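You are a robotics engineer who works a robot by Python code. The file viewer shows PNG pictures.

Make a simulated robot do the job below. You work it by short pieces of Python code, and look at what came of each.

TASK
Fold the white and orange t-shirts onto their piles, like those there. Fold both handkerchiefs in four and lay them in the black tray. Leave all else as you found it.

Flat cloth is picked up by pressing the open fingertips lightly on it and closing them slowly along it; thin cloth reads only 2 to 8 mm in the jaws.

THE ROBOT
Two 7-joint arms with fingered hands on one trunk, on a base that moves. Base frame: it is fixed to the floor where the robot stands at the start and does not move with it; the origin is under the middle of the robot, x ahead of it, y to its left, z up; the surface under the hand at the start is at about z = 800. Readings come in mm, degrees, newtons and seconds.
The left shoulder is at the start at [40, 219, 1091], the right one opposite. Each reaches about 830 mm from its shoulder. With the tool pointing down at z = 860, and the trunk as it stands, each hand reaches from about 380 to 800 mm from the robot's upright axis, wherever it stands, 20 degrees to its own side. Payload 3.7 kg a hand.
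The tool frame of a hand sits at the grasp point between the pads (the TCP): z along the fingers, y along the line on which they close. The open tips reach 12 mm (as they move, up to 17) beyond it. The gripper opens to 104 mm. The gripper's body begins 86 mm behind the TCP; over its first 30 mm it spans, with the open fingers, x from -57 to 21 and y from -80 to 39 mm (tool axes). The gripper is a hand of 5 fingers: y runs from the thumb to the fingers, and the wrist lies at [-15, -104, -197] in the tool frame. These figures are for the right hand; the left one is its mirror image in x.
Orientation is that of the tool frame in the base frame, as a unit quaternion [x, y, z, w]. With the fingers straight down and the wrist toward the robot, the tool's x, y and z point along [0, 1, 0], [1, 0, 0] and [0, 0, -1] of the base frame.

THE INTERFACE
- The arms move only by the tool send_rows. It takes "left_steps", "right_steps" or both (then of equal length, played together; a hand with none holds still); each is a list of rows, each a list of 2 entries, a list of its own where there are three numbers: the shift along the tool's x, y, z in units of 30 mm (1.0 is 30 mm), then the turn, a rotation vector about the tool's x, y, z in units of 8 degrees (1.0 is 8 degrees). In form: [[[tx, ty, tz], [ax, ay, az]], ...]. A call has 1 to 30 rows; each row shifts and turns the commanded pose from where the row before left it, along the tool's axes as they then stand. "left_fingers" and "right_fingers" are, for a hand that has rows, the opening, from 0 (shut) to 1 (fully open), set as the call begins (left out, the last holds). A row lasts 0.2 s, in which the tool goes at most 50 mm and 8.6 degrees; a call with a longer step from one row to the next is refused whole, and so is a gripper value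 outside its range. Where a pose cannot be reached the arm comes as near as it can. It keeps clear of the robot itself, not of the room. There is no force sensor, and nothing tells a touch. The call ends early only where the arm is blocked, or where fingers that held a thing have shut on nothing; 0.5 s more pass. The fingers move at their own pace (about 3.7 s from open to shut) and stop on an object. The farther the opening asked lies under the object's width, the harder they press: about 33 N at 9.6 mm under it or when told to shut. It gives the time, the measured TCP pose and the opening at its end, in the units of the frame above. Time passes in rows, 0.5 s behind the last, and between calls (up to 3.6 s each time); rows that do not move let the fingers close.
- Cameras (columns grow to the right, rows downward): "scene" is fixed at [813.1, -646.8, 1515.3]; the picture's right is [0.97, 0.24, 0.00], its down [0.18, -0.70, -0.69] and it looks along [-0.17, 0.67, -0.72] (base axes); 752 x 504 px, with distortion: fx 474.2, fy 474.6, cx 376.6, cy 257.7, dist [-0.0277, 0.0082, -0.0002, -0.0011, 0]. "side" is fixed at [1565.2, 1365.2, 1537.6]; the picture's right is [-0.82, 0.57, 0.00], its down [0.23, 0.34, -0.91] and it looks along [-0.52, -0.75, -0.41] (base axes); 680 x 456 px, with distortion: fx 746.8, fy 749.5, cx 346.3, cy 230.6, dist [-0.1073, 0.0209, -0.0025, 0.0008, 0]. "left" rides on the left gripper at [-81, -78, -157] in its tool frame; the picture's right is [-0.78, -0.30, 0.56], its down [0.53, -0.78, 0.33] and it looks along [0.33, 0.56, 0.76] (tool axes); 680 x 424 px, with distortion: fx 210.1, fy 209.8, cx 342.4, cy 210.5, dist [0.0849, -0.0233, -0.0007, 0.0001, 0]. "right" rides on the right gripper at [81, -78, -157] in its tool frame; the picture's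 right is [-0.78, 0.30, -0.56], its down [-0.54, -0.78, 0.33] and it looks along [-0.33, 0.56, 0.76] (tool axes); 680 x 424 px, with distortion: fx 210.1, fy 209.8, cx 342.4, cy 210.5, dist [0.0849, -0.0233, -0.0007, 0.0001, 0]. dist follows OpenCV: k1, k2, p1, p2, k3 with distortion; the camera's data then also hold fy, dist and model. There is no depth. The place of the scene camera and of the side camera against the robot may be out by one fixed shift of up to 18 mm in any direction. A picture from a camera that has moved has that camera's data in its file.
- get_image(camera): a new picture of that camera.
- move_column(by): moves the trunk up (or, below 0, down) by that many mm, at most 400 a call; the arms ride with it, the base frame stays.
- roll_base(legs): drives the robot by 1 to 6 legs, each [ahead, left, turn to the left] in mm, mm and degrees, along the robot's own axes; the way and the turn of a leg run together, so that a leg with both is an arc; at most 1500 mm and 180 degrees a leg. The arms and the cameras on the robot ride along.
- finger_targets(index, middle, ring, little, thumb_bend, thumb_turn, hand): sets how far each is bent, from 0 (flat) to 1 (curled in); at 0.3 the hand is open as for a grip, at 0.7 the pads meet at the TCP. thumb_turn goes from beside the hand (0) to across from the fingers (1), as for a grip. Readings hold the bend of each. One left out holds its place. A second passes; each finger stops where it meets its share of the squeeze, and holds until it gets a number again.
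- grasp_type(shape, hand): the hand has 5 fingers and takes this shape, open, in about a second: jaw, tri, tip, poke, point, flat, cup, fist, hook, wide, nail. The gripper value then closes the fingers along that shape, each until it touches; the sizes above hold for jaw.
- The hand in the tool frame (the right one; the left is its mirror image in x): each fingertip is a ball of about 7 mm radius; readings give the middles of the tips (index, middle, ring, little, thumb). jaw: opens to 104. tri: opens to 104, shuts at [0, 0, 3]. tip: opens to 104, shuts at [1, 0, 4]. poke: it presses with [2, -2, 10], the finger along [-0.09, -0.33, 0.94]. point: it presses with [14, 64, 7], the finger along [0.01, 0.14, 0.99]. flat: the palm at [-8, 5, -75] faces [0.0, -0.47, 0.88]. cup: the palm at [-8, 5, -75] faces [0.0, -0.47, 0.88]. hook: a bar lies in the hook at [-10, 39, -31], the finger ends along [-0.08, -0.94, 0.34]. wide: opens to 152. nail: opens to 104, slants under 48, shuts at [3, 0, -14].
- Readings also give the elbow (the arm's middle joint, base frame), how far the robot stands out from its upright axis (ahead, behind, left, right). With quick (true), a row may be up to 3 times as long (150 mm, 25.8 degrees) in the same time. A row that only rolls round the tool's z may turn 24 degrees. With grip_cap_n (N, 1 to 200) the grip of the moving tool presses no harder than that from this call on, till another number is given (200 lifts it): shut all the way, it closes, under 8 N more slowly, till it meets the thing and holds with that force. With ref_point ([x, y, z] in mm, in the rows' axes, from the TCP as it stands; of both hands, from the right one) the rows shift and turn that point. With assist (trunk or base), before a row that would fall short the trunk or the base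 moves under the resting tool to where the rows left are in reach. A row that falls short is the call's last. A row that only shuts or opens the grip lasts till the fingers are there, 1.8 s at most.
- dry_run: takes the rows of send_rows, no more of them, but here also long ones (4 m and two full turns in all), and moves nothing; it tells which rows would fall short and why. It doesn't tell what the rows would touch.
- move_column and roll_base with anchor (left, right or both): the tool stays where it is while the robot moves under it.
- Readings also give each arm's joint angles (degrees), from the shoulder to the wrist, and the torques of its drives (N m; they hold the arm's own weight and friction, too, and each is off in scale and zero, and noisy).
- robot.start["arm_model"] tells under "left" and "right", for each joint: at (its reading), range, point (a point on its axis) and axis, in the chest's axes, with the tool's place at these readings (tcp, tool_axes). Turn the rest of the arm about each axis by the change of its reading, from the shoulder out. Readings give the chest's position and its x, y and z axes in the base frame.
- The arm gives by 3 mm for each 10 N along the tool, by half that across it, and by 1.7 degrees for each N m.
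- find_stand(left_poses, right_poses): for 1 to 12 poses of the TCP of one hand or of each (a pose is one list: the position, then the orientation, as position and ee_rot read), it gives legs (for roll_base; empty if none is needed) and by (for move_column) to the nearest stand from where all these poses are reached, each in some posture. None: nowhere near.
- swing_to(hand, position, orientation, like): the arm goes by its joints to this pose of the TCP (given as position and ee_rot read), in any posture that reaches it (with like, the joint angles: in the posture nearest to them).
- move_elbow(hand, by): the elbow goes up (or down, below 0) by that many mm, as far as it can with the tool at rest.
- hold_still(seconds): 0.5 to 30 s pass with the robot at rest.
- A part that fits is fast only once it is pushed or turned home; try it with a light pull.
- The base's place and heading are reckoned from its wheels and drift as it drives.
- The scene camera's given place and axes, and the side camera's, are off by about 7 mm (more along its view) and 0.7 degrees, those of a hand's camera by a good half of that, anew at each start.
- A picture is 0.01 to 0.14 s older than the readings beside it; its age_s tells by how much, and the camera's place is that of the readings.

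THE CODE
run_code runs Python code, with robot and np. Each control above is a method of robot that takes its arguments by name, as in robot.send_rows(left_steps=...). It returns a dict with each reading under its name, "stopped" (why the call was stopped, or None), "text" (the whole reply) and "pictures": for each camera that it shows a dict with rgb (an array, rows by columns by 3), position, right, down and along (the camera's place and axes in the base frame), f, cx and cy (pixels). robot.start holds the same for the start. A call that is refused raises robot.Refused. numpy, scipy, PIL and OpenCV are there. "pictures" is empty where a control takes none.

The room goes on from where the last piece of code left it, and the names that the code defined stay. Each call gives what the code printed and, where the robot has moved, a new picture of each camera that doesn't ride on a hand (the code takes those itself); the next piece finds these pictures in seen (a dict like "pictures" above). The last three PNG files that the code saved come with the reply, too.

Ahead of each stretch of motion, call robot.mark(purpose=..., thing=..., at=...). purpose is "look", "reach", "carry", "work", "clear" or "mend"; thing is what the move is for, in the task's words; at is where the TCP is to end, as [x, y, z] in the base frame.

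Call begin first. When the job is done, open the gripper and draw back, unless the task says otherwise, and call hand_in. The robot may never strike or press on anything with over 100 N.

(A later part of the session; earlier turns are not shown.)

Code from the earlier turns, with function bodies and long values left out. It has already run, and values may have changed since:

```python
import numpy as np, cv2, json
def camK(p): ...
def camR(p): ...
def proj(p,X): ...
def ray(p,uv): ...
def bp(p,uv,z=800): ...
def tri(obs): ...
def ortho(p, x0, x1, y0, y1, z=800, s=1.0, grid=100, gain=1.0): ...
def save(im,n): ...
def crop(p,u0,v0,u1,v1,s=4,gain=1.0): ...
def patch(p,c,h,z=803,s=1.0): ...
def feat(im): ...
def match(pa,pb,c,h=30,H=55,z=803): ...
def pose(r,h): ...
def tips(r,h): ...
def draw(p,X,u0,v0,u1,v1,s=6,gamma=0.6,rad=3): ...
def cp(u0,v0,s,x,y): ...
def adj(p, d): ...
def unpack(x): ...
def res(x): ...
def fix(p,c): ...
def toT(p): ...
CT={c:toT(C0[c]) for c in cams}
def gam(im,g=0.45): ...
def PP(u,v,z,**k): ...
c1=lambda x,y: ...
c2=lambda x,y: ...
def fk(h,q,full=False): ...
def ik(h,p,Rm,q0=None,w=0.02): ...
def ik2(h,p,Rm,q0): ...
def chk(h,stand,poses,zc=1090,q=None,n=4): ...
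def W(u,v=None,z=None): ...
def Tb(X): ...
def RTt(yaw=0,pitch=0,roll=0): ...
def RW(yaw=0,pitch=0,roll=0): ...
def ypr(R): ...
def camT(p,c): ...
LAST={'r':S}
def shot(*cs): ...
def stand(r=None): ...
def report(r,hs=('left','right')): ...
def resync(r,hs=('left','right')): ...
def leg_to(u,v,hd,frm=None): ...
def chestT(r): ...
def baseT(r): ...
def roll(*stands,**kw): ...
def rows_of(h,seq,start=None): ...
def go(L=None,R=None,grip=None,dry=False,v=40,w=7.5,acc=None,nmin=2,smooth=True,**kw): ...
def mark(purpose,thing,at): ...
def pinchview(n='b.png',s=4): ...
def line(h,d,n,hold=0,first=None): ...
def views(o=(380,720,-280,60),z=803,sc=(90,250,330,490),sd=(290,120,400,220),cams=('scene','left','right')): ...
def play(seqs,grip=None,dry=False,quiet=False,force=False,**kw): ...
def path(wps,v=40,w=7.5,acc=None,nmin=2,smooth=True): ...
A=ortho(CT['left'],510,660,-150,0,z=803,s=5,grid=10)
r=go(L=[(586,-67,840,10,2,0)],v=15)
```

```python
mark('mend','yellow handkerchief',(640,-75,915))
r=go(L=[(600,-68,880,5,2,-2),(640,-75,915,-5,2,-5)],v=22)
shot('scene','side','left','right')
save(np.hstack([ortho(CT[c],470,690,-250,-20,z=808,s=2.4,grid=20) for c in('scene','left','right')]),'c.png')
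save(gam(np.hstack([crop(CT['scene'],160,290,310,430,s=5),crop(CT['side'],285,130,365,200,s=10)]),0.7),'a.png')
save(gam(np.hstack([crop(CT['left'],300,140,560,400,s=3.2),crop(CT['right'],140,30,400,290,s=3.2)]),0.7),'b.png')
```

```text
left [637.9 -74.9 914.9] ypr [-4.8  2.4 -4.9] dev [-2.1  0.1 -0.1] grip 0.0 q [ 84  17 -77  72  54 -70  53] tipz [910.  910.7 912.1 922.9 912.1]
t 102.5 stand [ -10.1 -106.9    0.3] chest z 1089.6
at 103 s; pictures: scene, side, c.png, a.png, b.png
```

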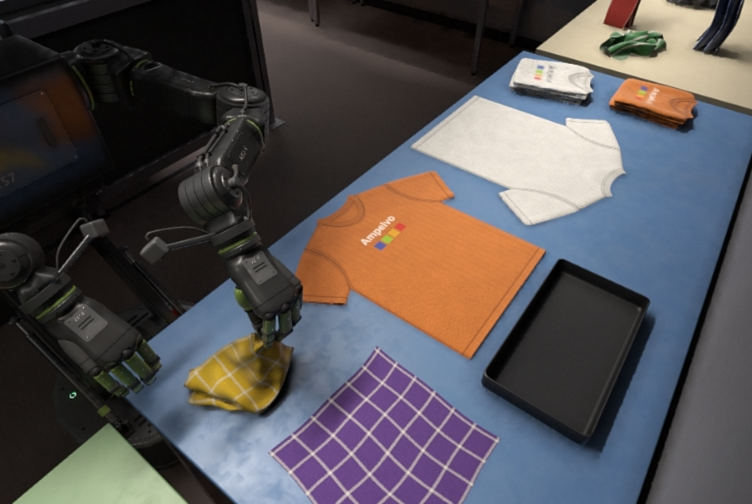

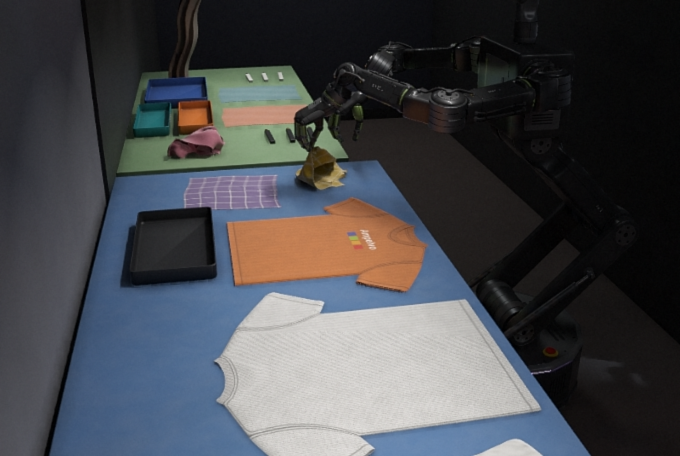

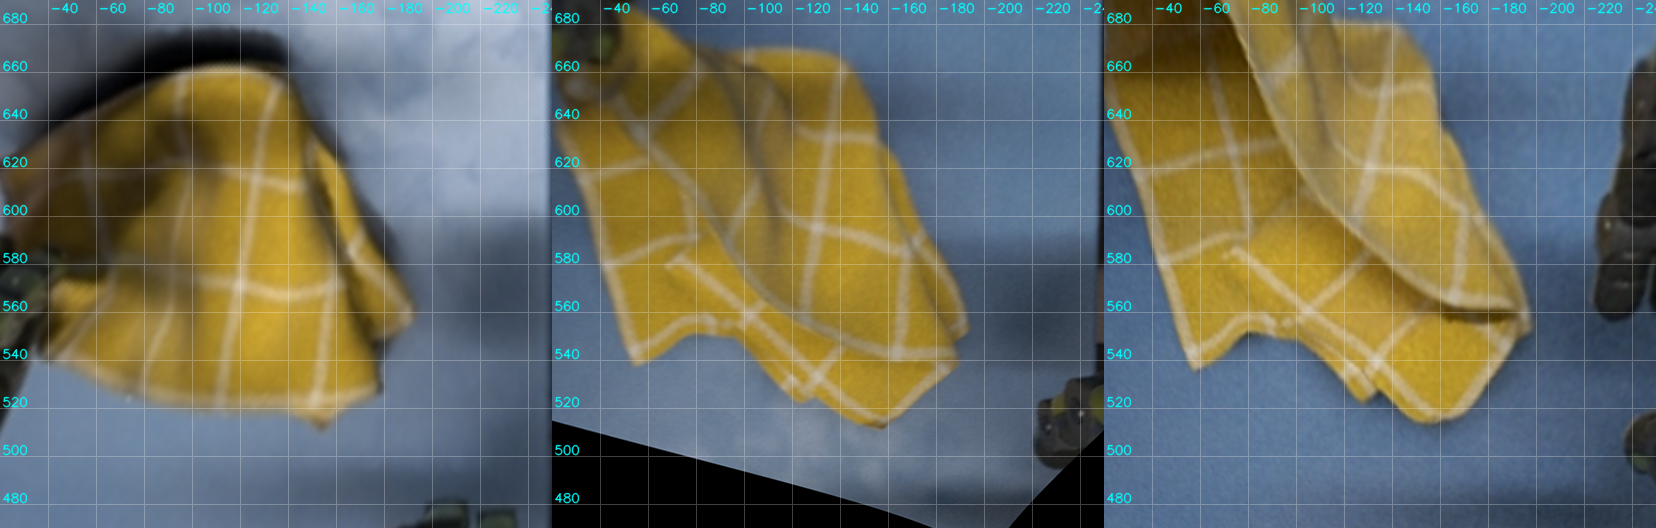

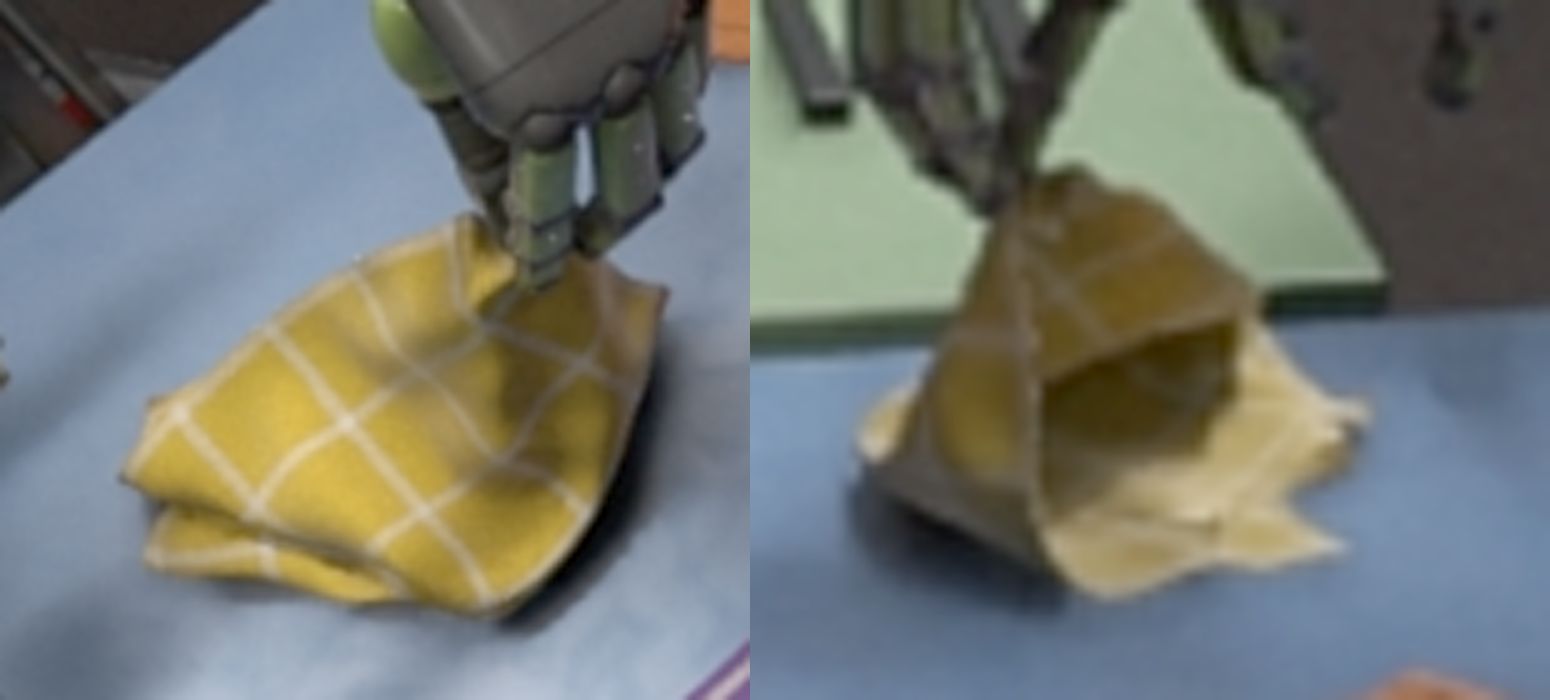

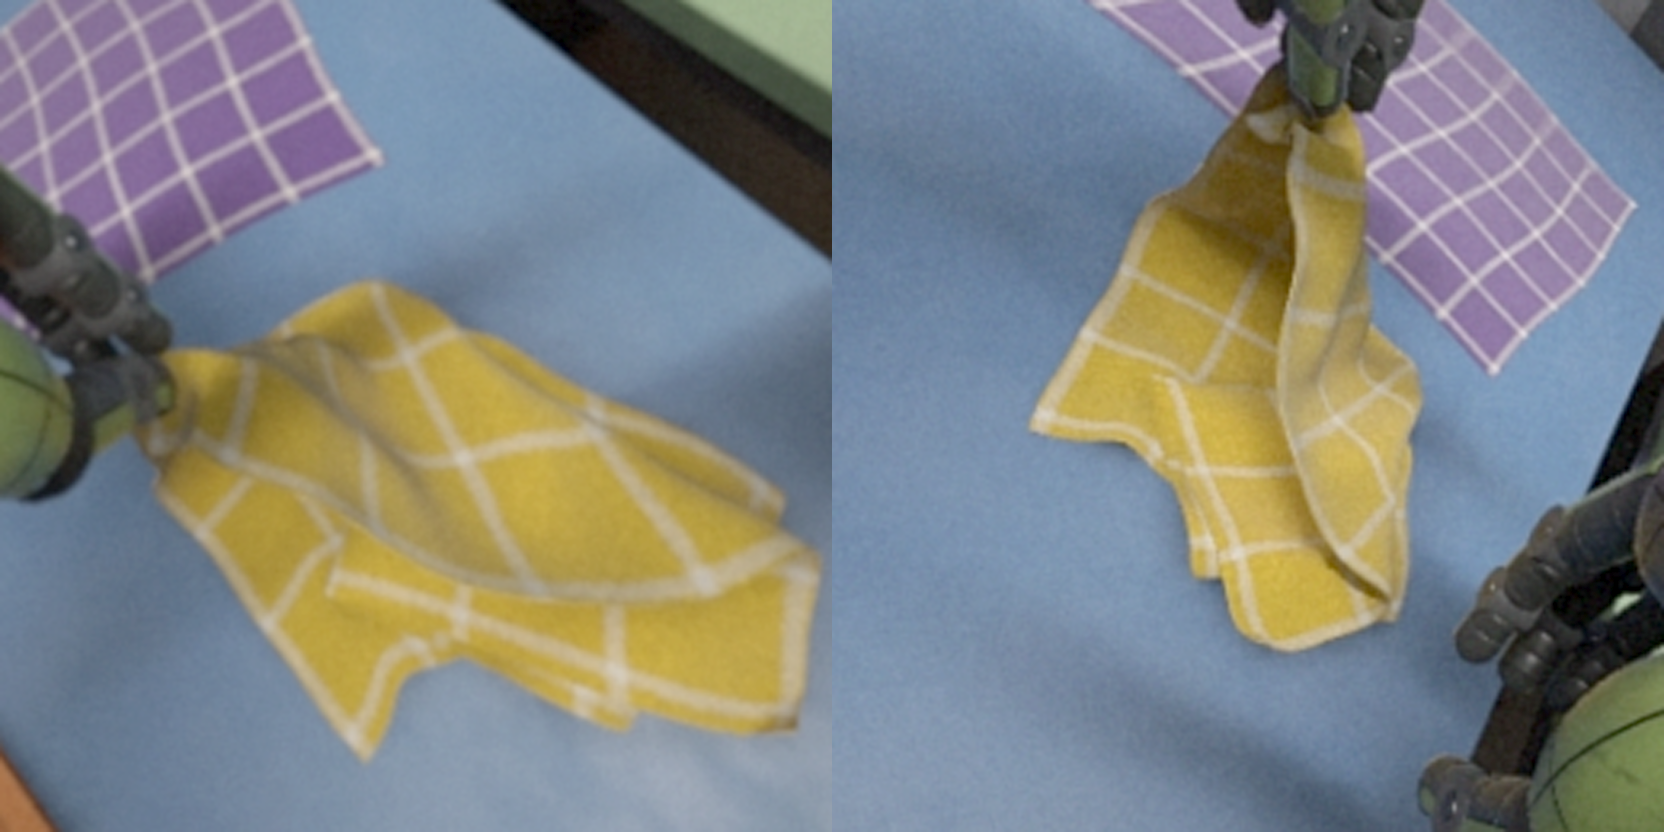

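```python
mark('mend','yellow handkerchief',(542,-145,812))
Rw=[(500,-195,855,28,2,2),(512,-175,832,42,4,0),(542,-145,826,45,4,0),(542,-145,812.5,45,4,0)]
r=go(R=Rw,v=18,grip=30)
shot('right'); A=ortho(CT['right'],480,630,-220,-70,z=807,s=5,grid=10)
for t in Tb(tips(r,'right')): cv2.circle(A,(int((-70-t[1])*5),int((630-t[0])*5)),5,(255,0,0),-1)
save(np.hstack([gam(A,0.7),gam(crop(CT['right'],240,170,390,320,s=5),0.7)]),'c.png')
```

```text
right [ 541.5 -143.5  815.9] ypr [45.1  4.6  0.2] dev [-0.5  1.5  3.4] grip 31.9 q [  75   33  -84   93 -116   48 -160] tipz [814.  814.1 817.5 829.2 810.8]
t 105.1 stand [ -10.2 -106.9    0.3] chest z 1089.7
at 105 s; pictures: scene, side, c.png
```

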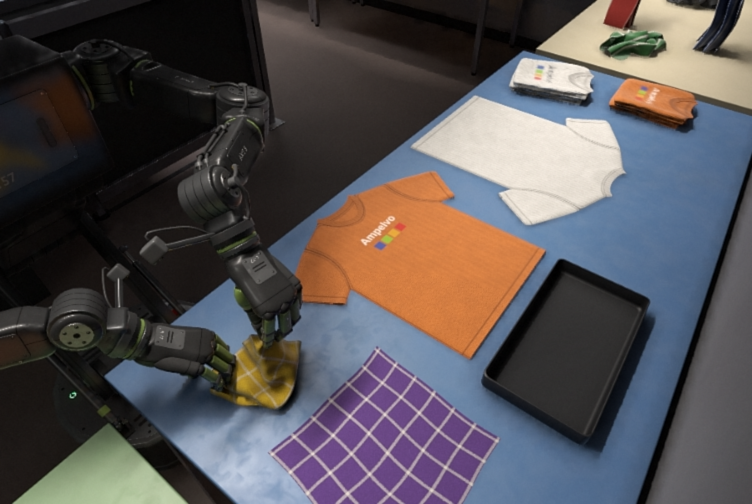

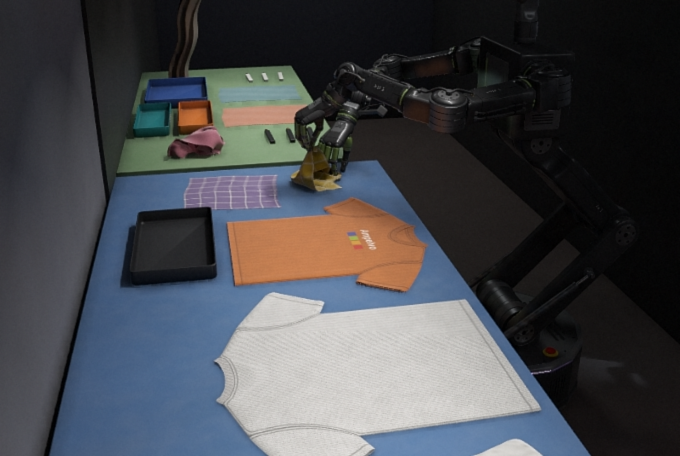

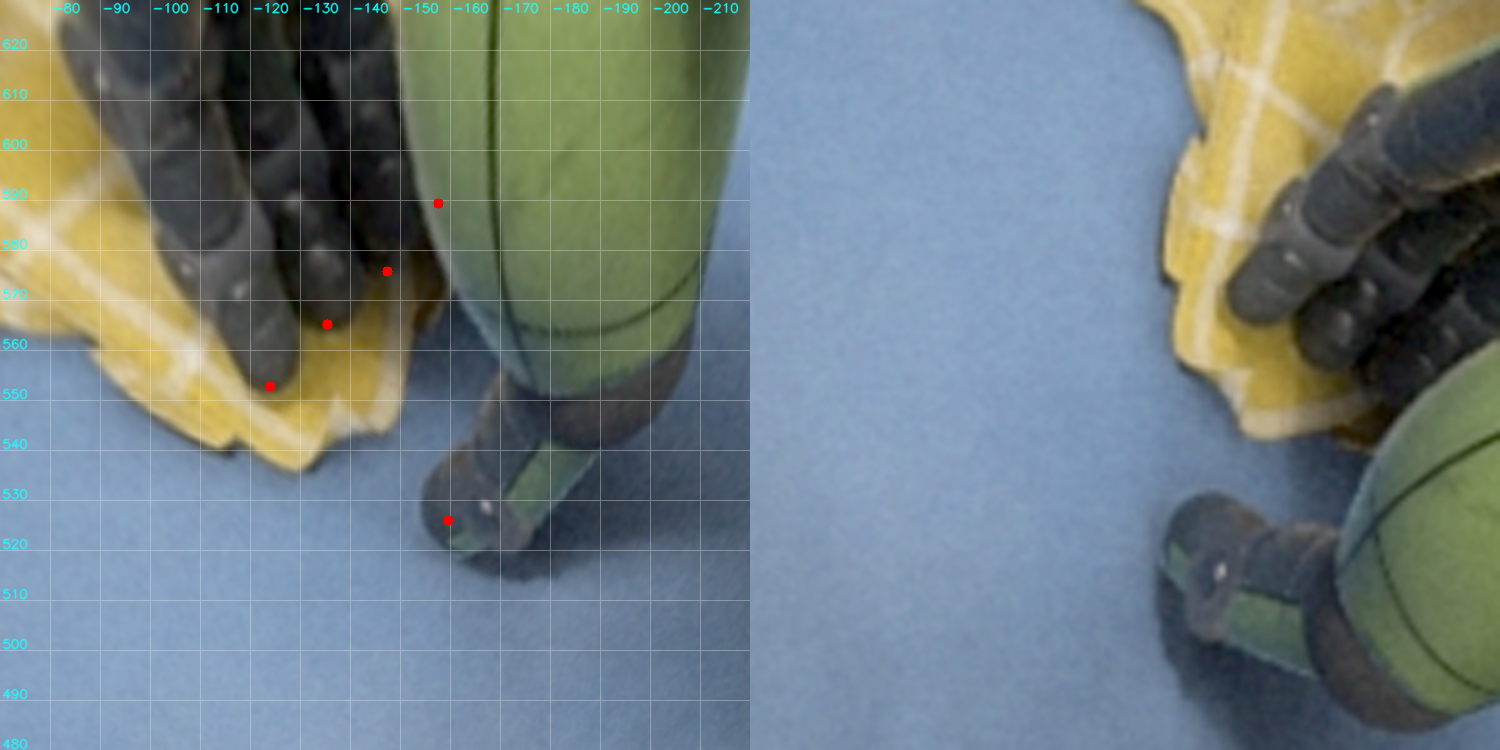

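```python
mark('mend','yellow handkerchief',(560,-122,820))
r=go(R=[(543,-143,828,45,12,0),(559,-123,828,45,14,0),(560,-122,818,45,14,0)],v=10,w=4,grip=22)
def tipview(h,half=75,z=None,s=5):
    r=LAST['r']; p=shot(h); c=Tb(pose(r,h)[0]); c=np.round(c[:2]); z=z or (803 if h=='left' else 807)
    A=ortho(p,c[0]-half,c[0]+half,c[1]-half,c[1]+half,z=z,s=s,grid=10)
    for t in Tb(tips(r,h)): cv2.circle(A,(int((c[1]+half-t[1])*s),int((c[0]+half-t[0])*s)),5,(255,0,0),-1)
    return gam(A,0.7)
save(np.hstack([tipview('right'),gam(crop(CT['right'],240,170,390,320,s=5),0.7)]),'c.png')
```

```text
right [ 559.3 -121.2  819.2] ypr [45.2 14.2  0.1] dev [-0.7  0.8  1.2] grip 22.6 q [  71   33  -82   93 -124   39 -157] tipz [819.1 819.9 823.4 835.9 811.5]
t 106.9 stand [ -10.1 -106.9    0.3] chest z 1089.6
at 107 s; pictures: scene, side, c.png
```

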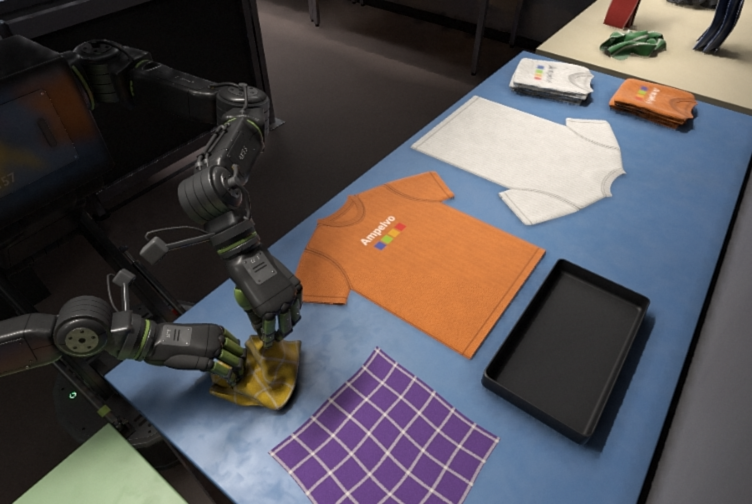

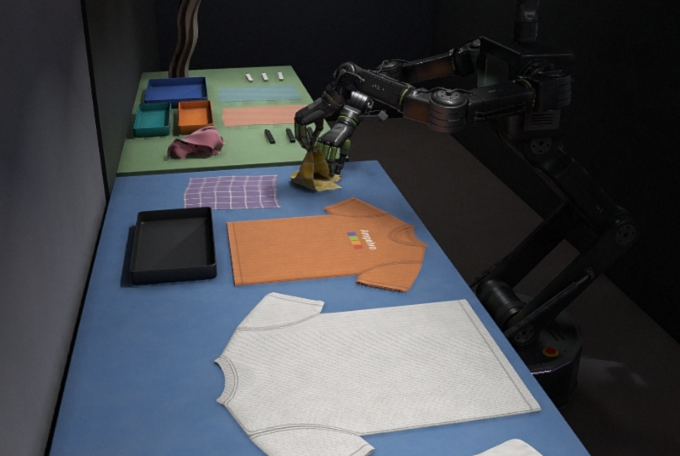

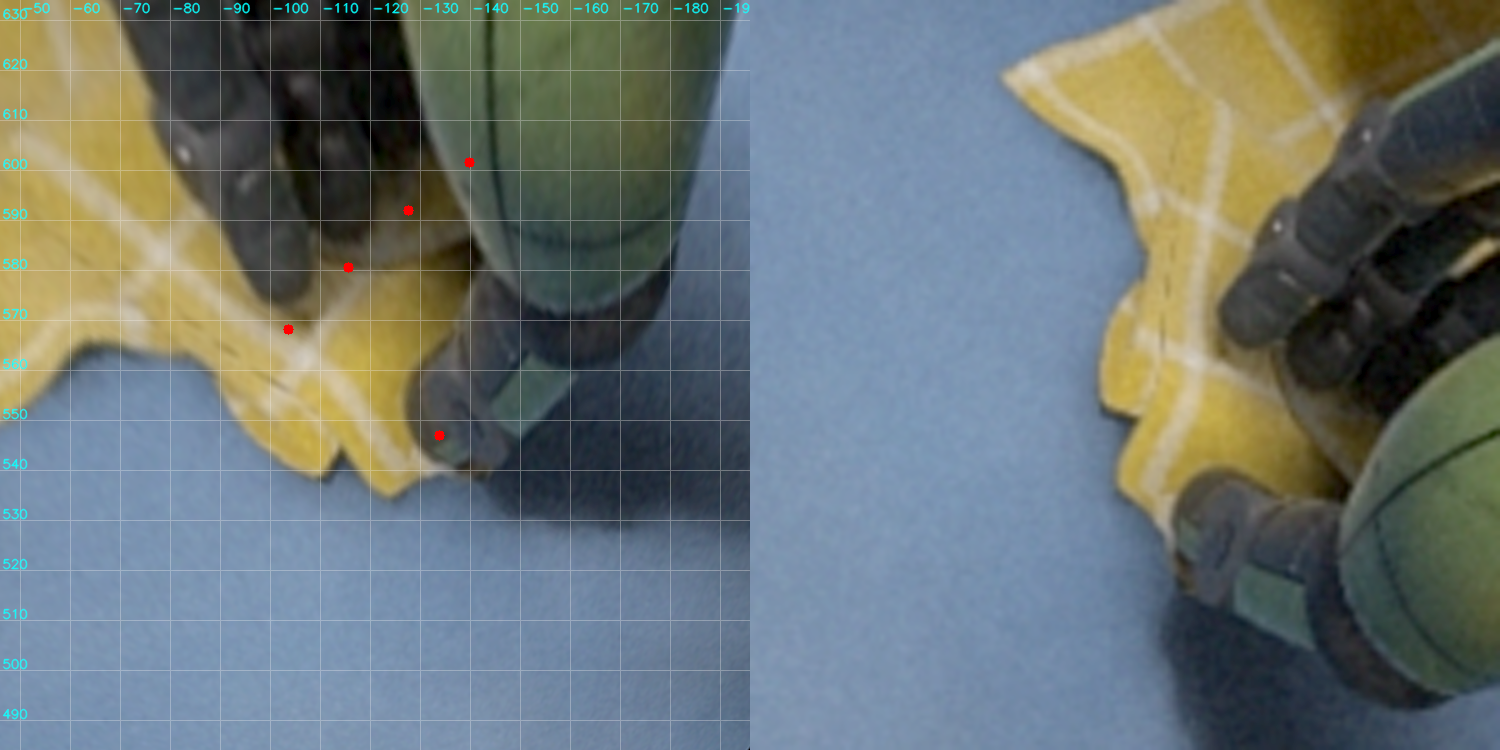

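```python
mark('mend','yellow handkerchief',(562,-120,812))
r=go(R=[(562,-120,812.5,45,5,0)],v=5,w=4,grip=28,acc=0)
r=play({'right':line('right',(0,0,0),6)},grip=0)
print(r['right_fingertips'])
r=go(L=[(640,-60,935,-5,2,-3)],R=[(552,-135,850,35,3,0)],v=15)
shot('scene','side','left','right')
save(gam(np.hstack([crop(CT['scene'],160,290,310,430,s=5),crop(CT['side'],285,130,365,200,s=10)]),0.7),'a.png')
save(gam(np.hstack([crop(CT['left'],300,140,560,400,s=3.2),crop(CT['right'],160,90,420,350,s=3.2)]),0.7),'b.png')
```

```text
right [ 562.  -118.1  816.6] ypr [45.1  5.4  0. ] dev [0.  1.9 4.1] grip 29.0 q [  75   28  -84   86 -115   47 -162] tipz [814.6 814.1 819.  830.6 812.1]
t 108.1 stand [ -10.1 -106.9    0.3] chest z 1089.6
right [ 562.2 -119.   816.6] ypr [45.1  5.6  0. ] dev [0.2 1.  4.1] grip 0.0 q [  75   28  -84   86 -115   47 -162] tipz [813.1 812.8 815.9 829.6 812.5]
t 111.1 stand [ -10.2 -106.9    0.3] chest z 1089.6
[[6.4, 0.9, 3.6], [-11.6, -0.1, 3.8], [-28.5, 0.9, 0.8], [-43.3, 2.0, -12.9], [0.2, -12.7, 2.9]]
left [638.6 -59.9 934.5] ypr [-4.8  2.1 -2.7] dev [-1.4  0.1 -0.5] grip 0.0 q [ 86  18 -76  72  55 -73  51] tipz [929.3 930.7 932.8 944.1 931.6]
right [ 551.8 -134.3  849.7] ypr [35.2  3.4  0.4] dev [-0.2  0.7 -0.3] grip 0.0 q [  78   30  -83   94 -121   56 -146] tipz [846.2 845.3 848.8 862.4 847.4]
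t 112.7 stand [ -10.1 -106.9    0.3] chest z 1089.9
at 113 s; pictures: scene, side, a.png, b.png
```

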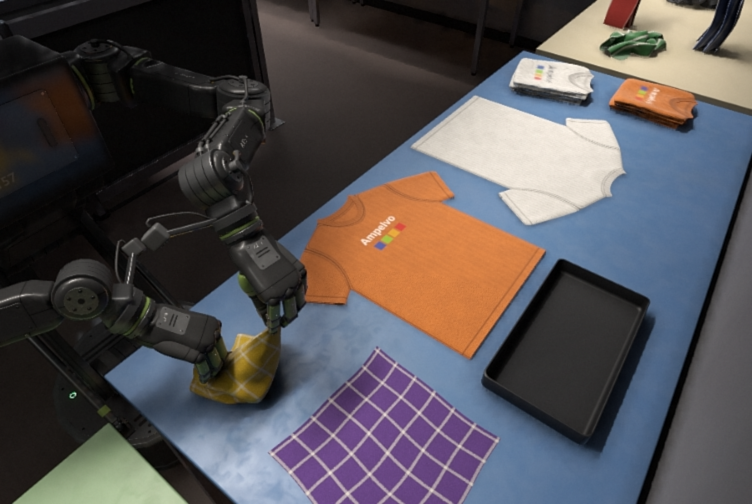

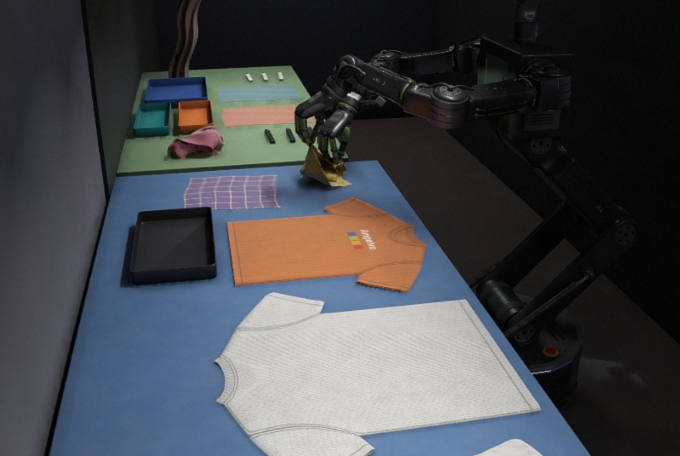

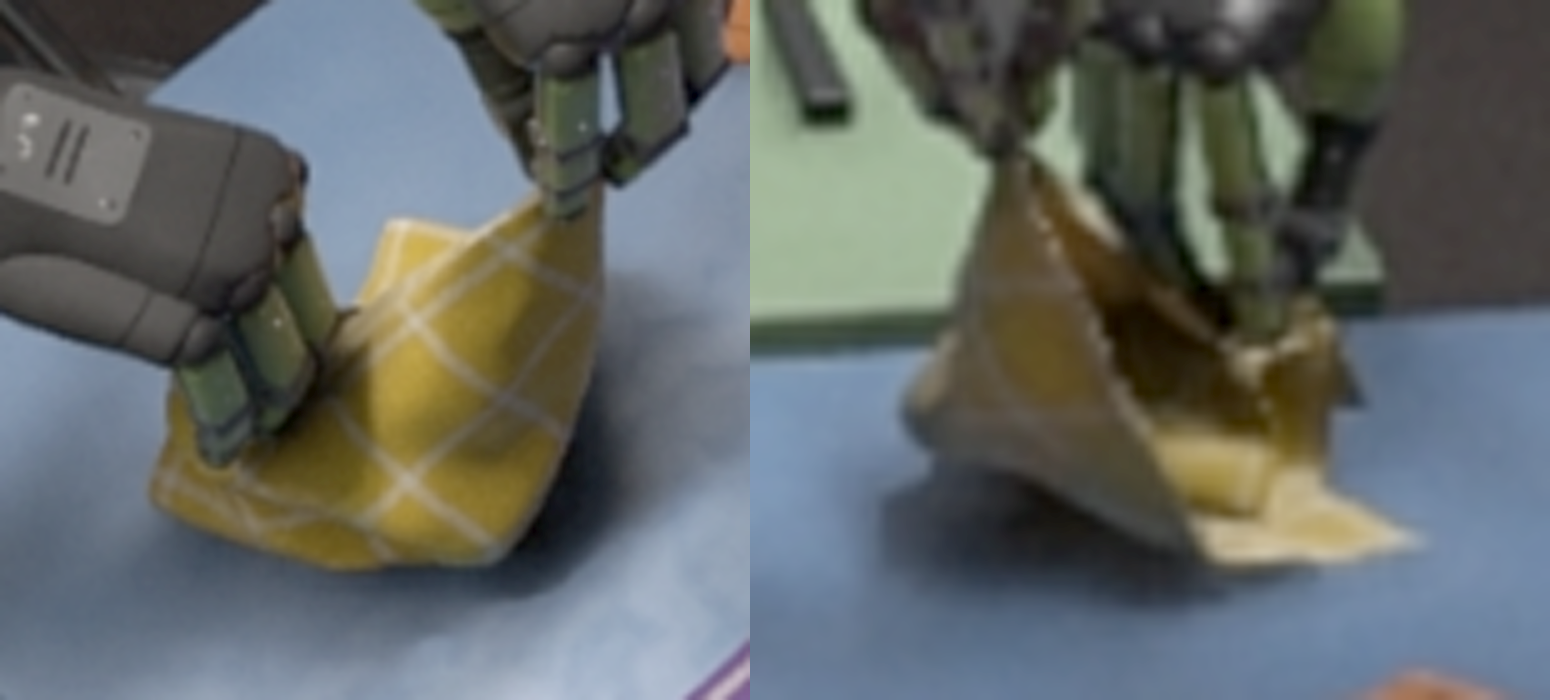

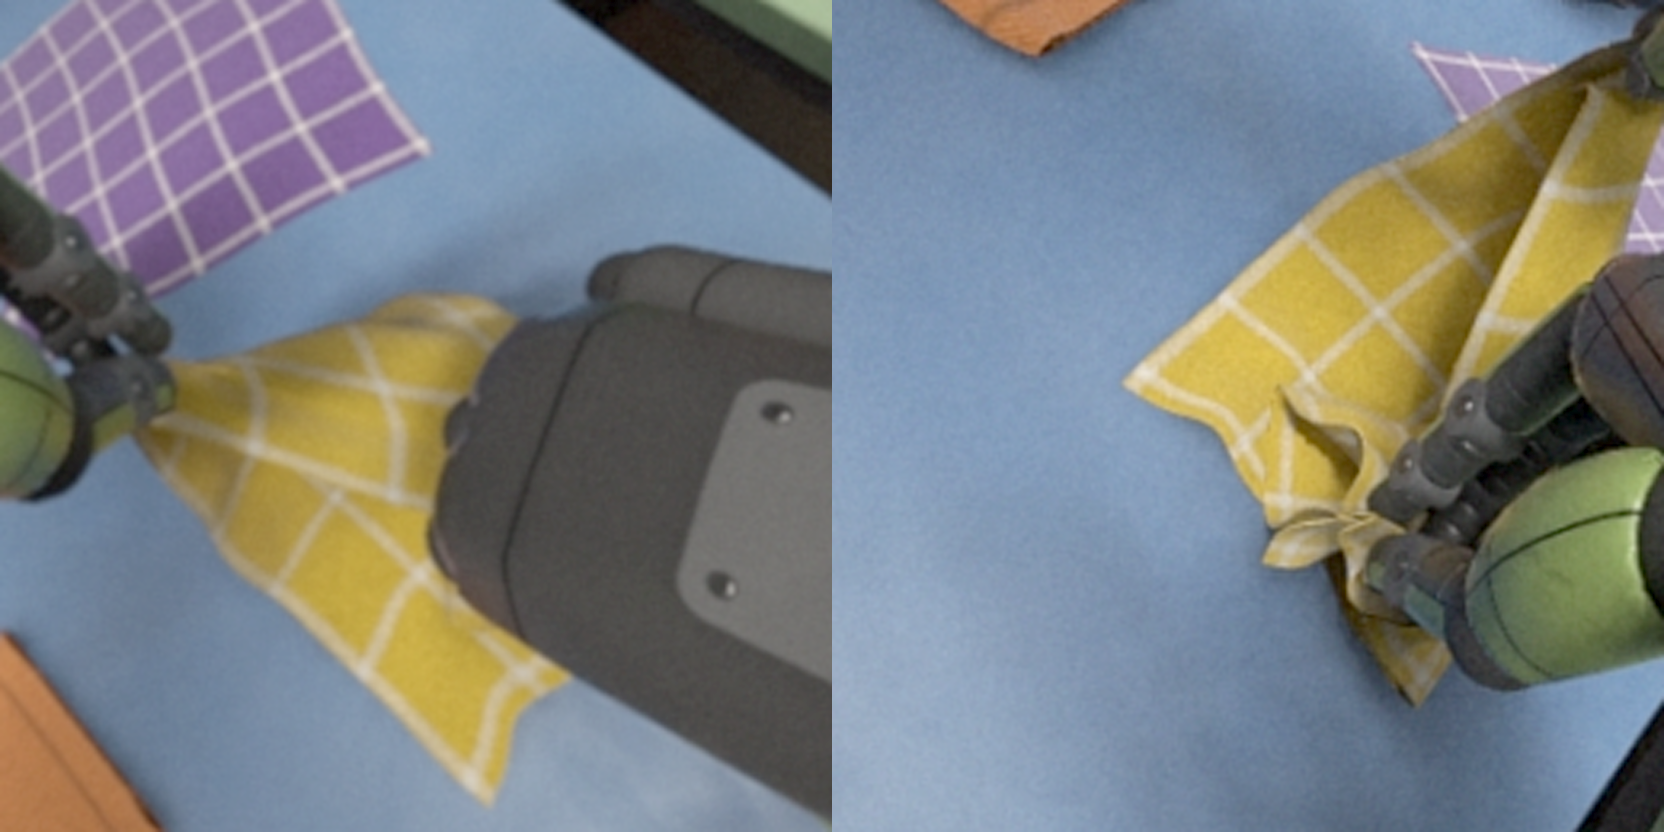

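```python
mark('mend','yellow handkerchief',(570,-20,1010))
r=go(L=[(615,-40,965,-5,2,-3),(570,-20,1010,-10,3,-5)],R=[(555,-155,920,25,3,2),(570,-185,1012,12,3,5)],v=25)
shot('scene','side','left','right')
save(gam(np.hstack([crop(CT['scene'],110,240,310,430,s=4),crop(CT['side'],285,100,385,195,s=8)]),0.7),'a.png')
save(gam(np.hstack([crop(CT['left'],300,100,600,400,s=2.8),crop(CT['right'],80,100,380,400,s=2.8)]),0.7),'b.png')
```

```text
left [ 567.8  -19.4 1009.8] ypr [-10.    3.2  -4.6] dev [-2.2  0.6 -0.2] grip 0.0 q [ 91  32 -71  93  64 -80  51] tipz [1007.4 1011.4 1007.2 1018.7 1013.8]
right [ 568.7 -185.  1012.2] ypr [12.3  3.2  5.3] dev [-1.3  0.   0.2] grip 0.0 q [  94   33  -74   93 -113   77 -130] tipz [1009.3 1006.8 1012.9 1021.2 1009.3]
t 115.0 stand [ -10.1 -106.9    0.3] chest z 1088.9
at 115 s; pictures: scene, side, a.png, b.png
```

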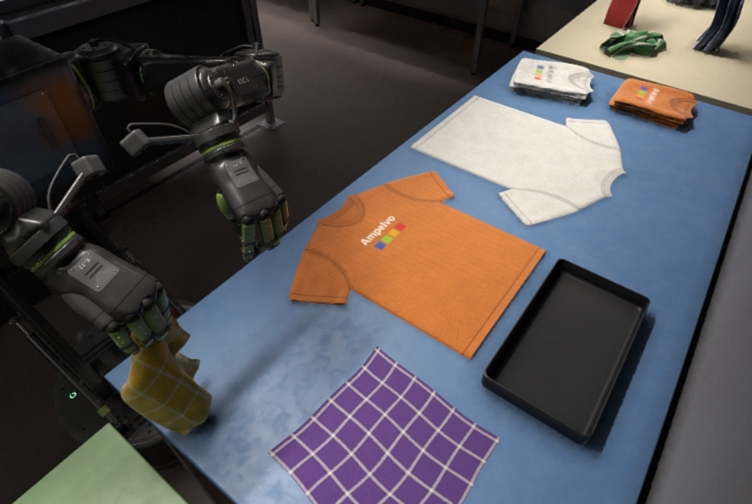

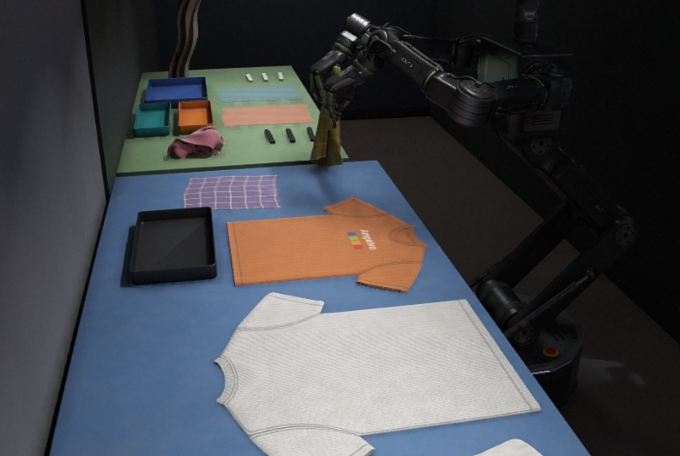

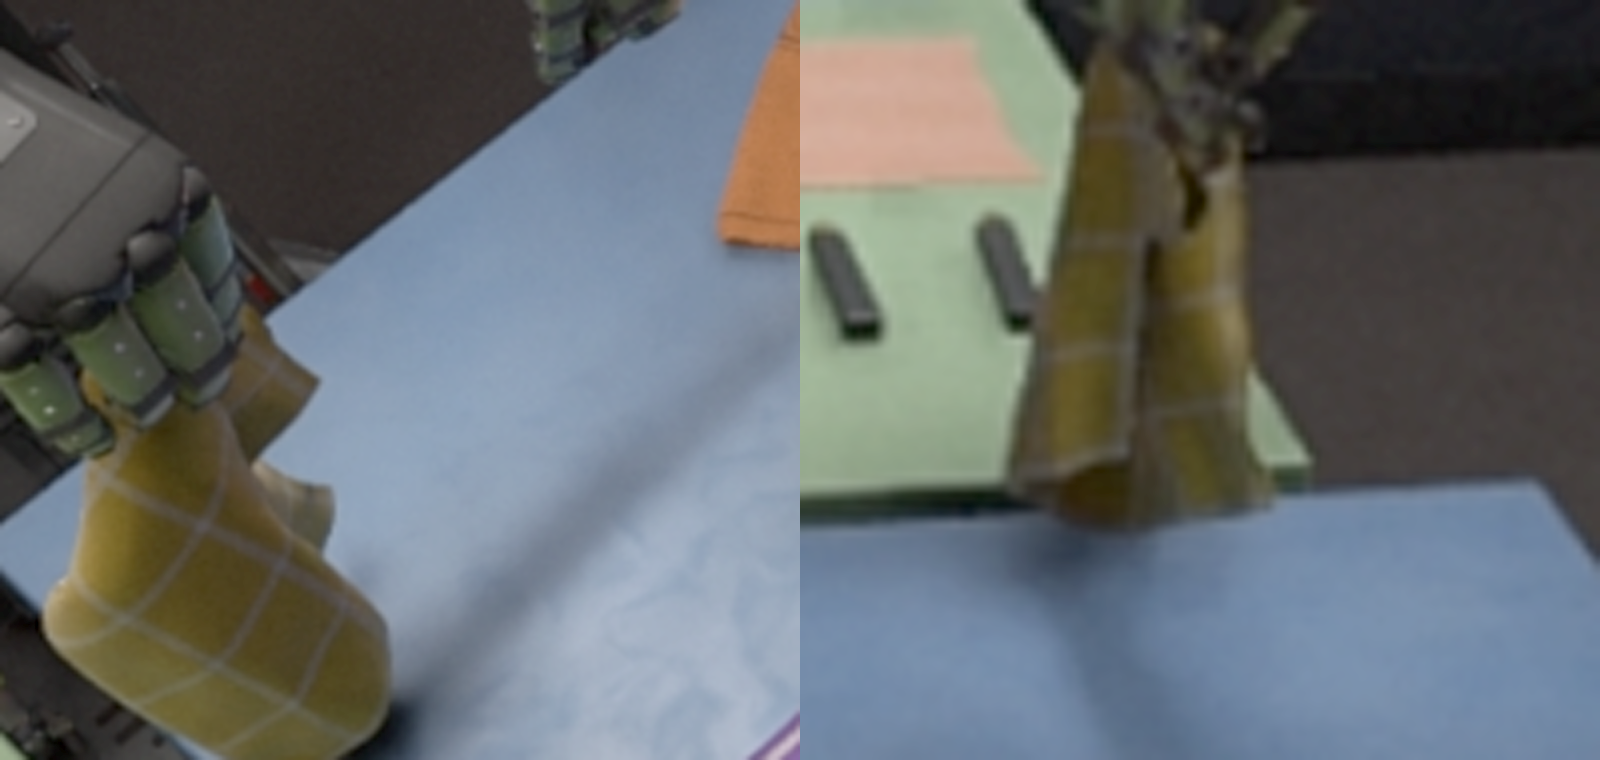

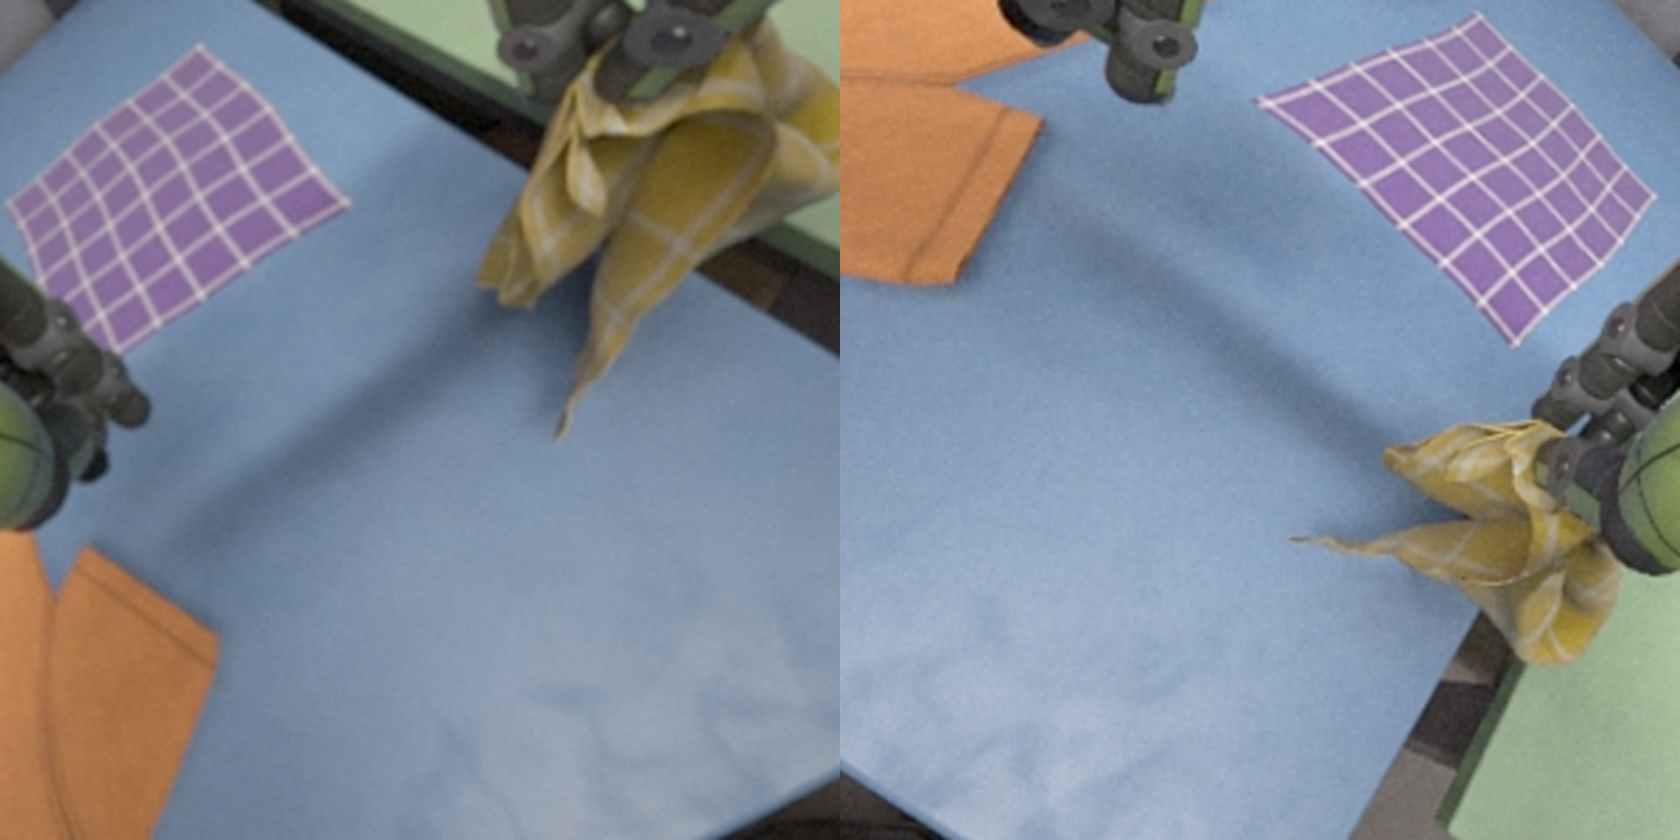

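```python
cl=lambda x,y:cp(300,100,2.8,x,y); cr=lambda x,y:cp(80,100,2.8,x-840,y)
print(tri([(CT['left'],cl(558,437)),(CT['right'],cr(1292,540))]))
print(tri([(CT['left'],cl(558,437)),(CT['right'],cr(1292,540)),(CT['scene'],cp(110,240,4,318,381))]))
print(tri([(CT['left'],cl(558,437)),(CT['right'],cr(1292,540)),(CT['scene'],cp(110,240,4,330,488))]))
print(tri([(CT['left'],cl(478,287)),(CT['right'],cr(1385,455))]))
save(gam(crop(CT['left'],440,100,680,290,s=6),0.6),'a.png')
save(gam(crop(CT['right'],220,220,400,360,s=8),0.6),'b.png')
save(gam(np.hstack([crop(CT['scene'],110,300,230,445,s=7),crop(CT['side'],300,100,355,173,s=14)[:1015]]),0.5),'c.png')
```

```text
(array([ 529.34, -146.29,  821.16]), [0.940434967402275, 0.9404349674022474])
(array([ 518.52, -136.08,  889.77]), [4.625750166422069, 8.642492804356085, 4.330147862427055])
(array([ 525.9 , -145.66,  838.27]), [3.0308696084750335, 1.6013407535900004, 3.0760772296158243])
(array([ 563.92, -149.18,  917.09]), [5.89840125017111, 5.898401250171211])
at 115 s; pictures: a.png, b.png, c.png
```

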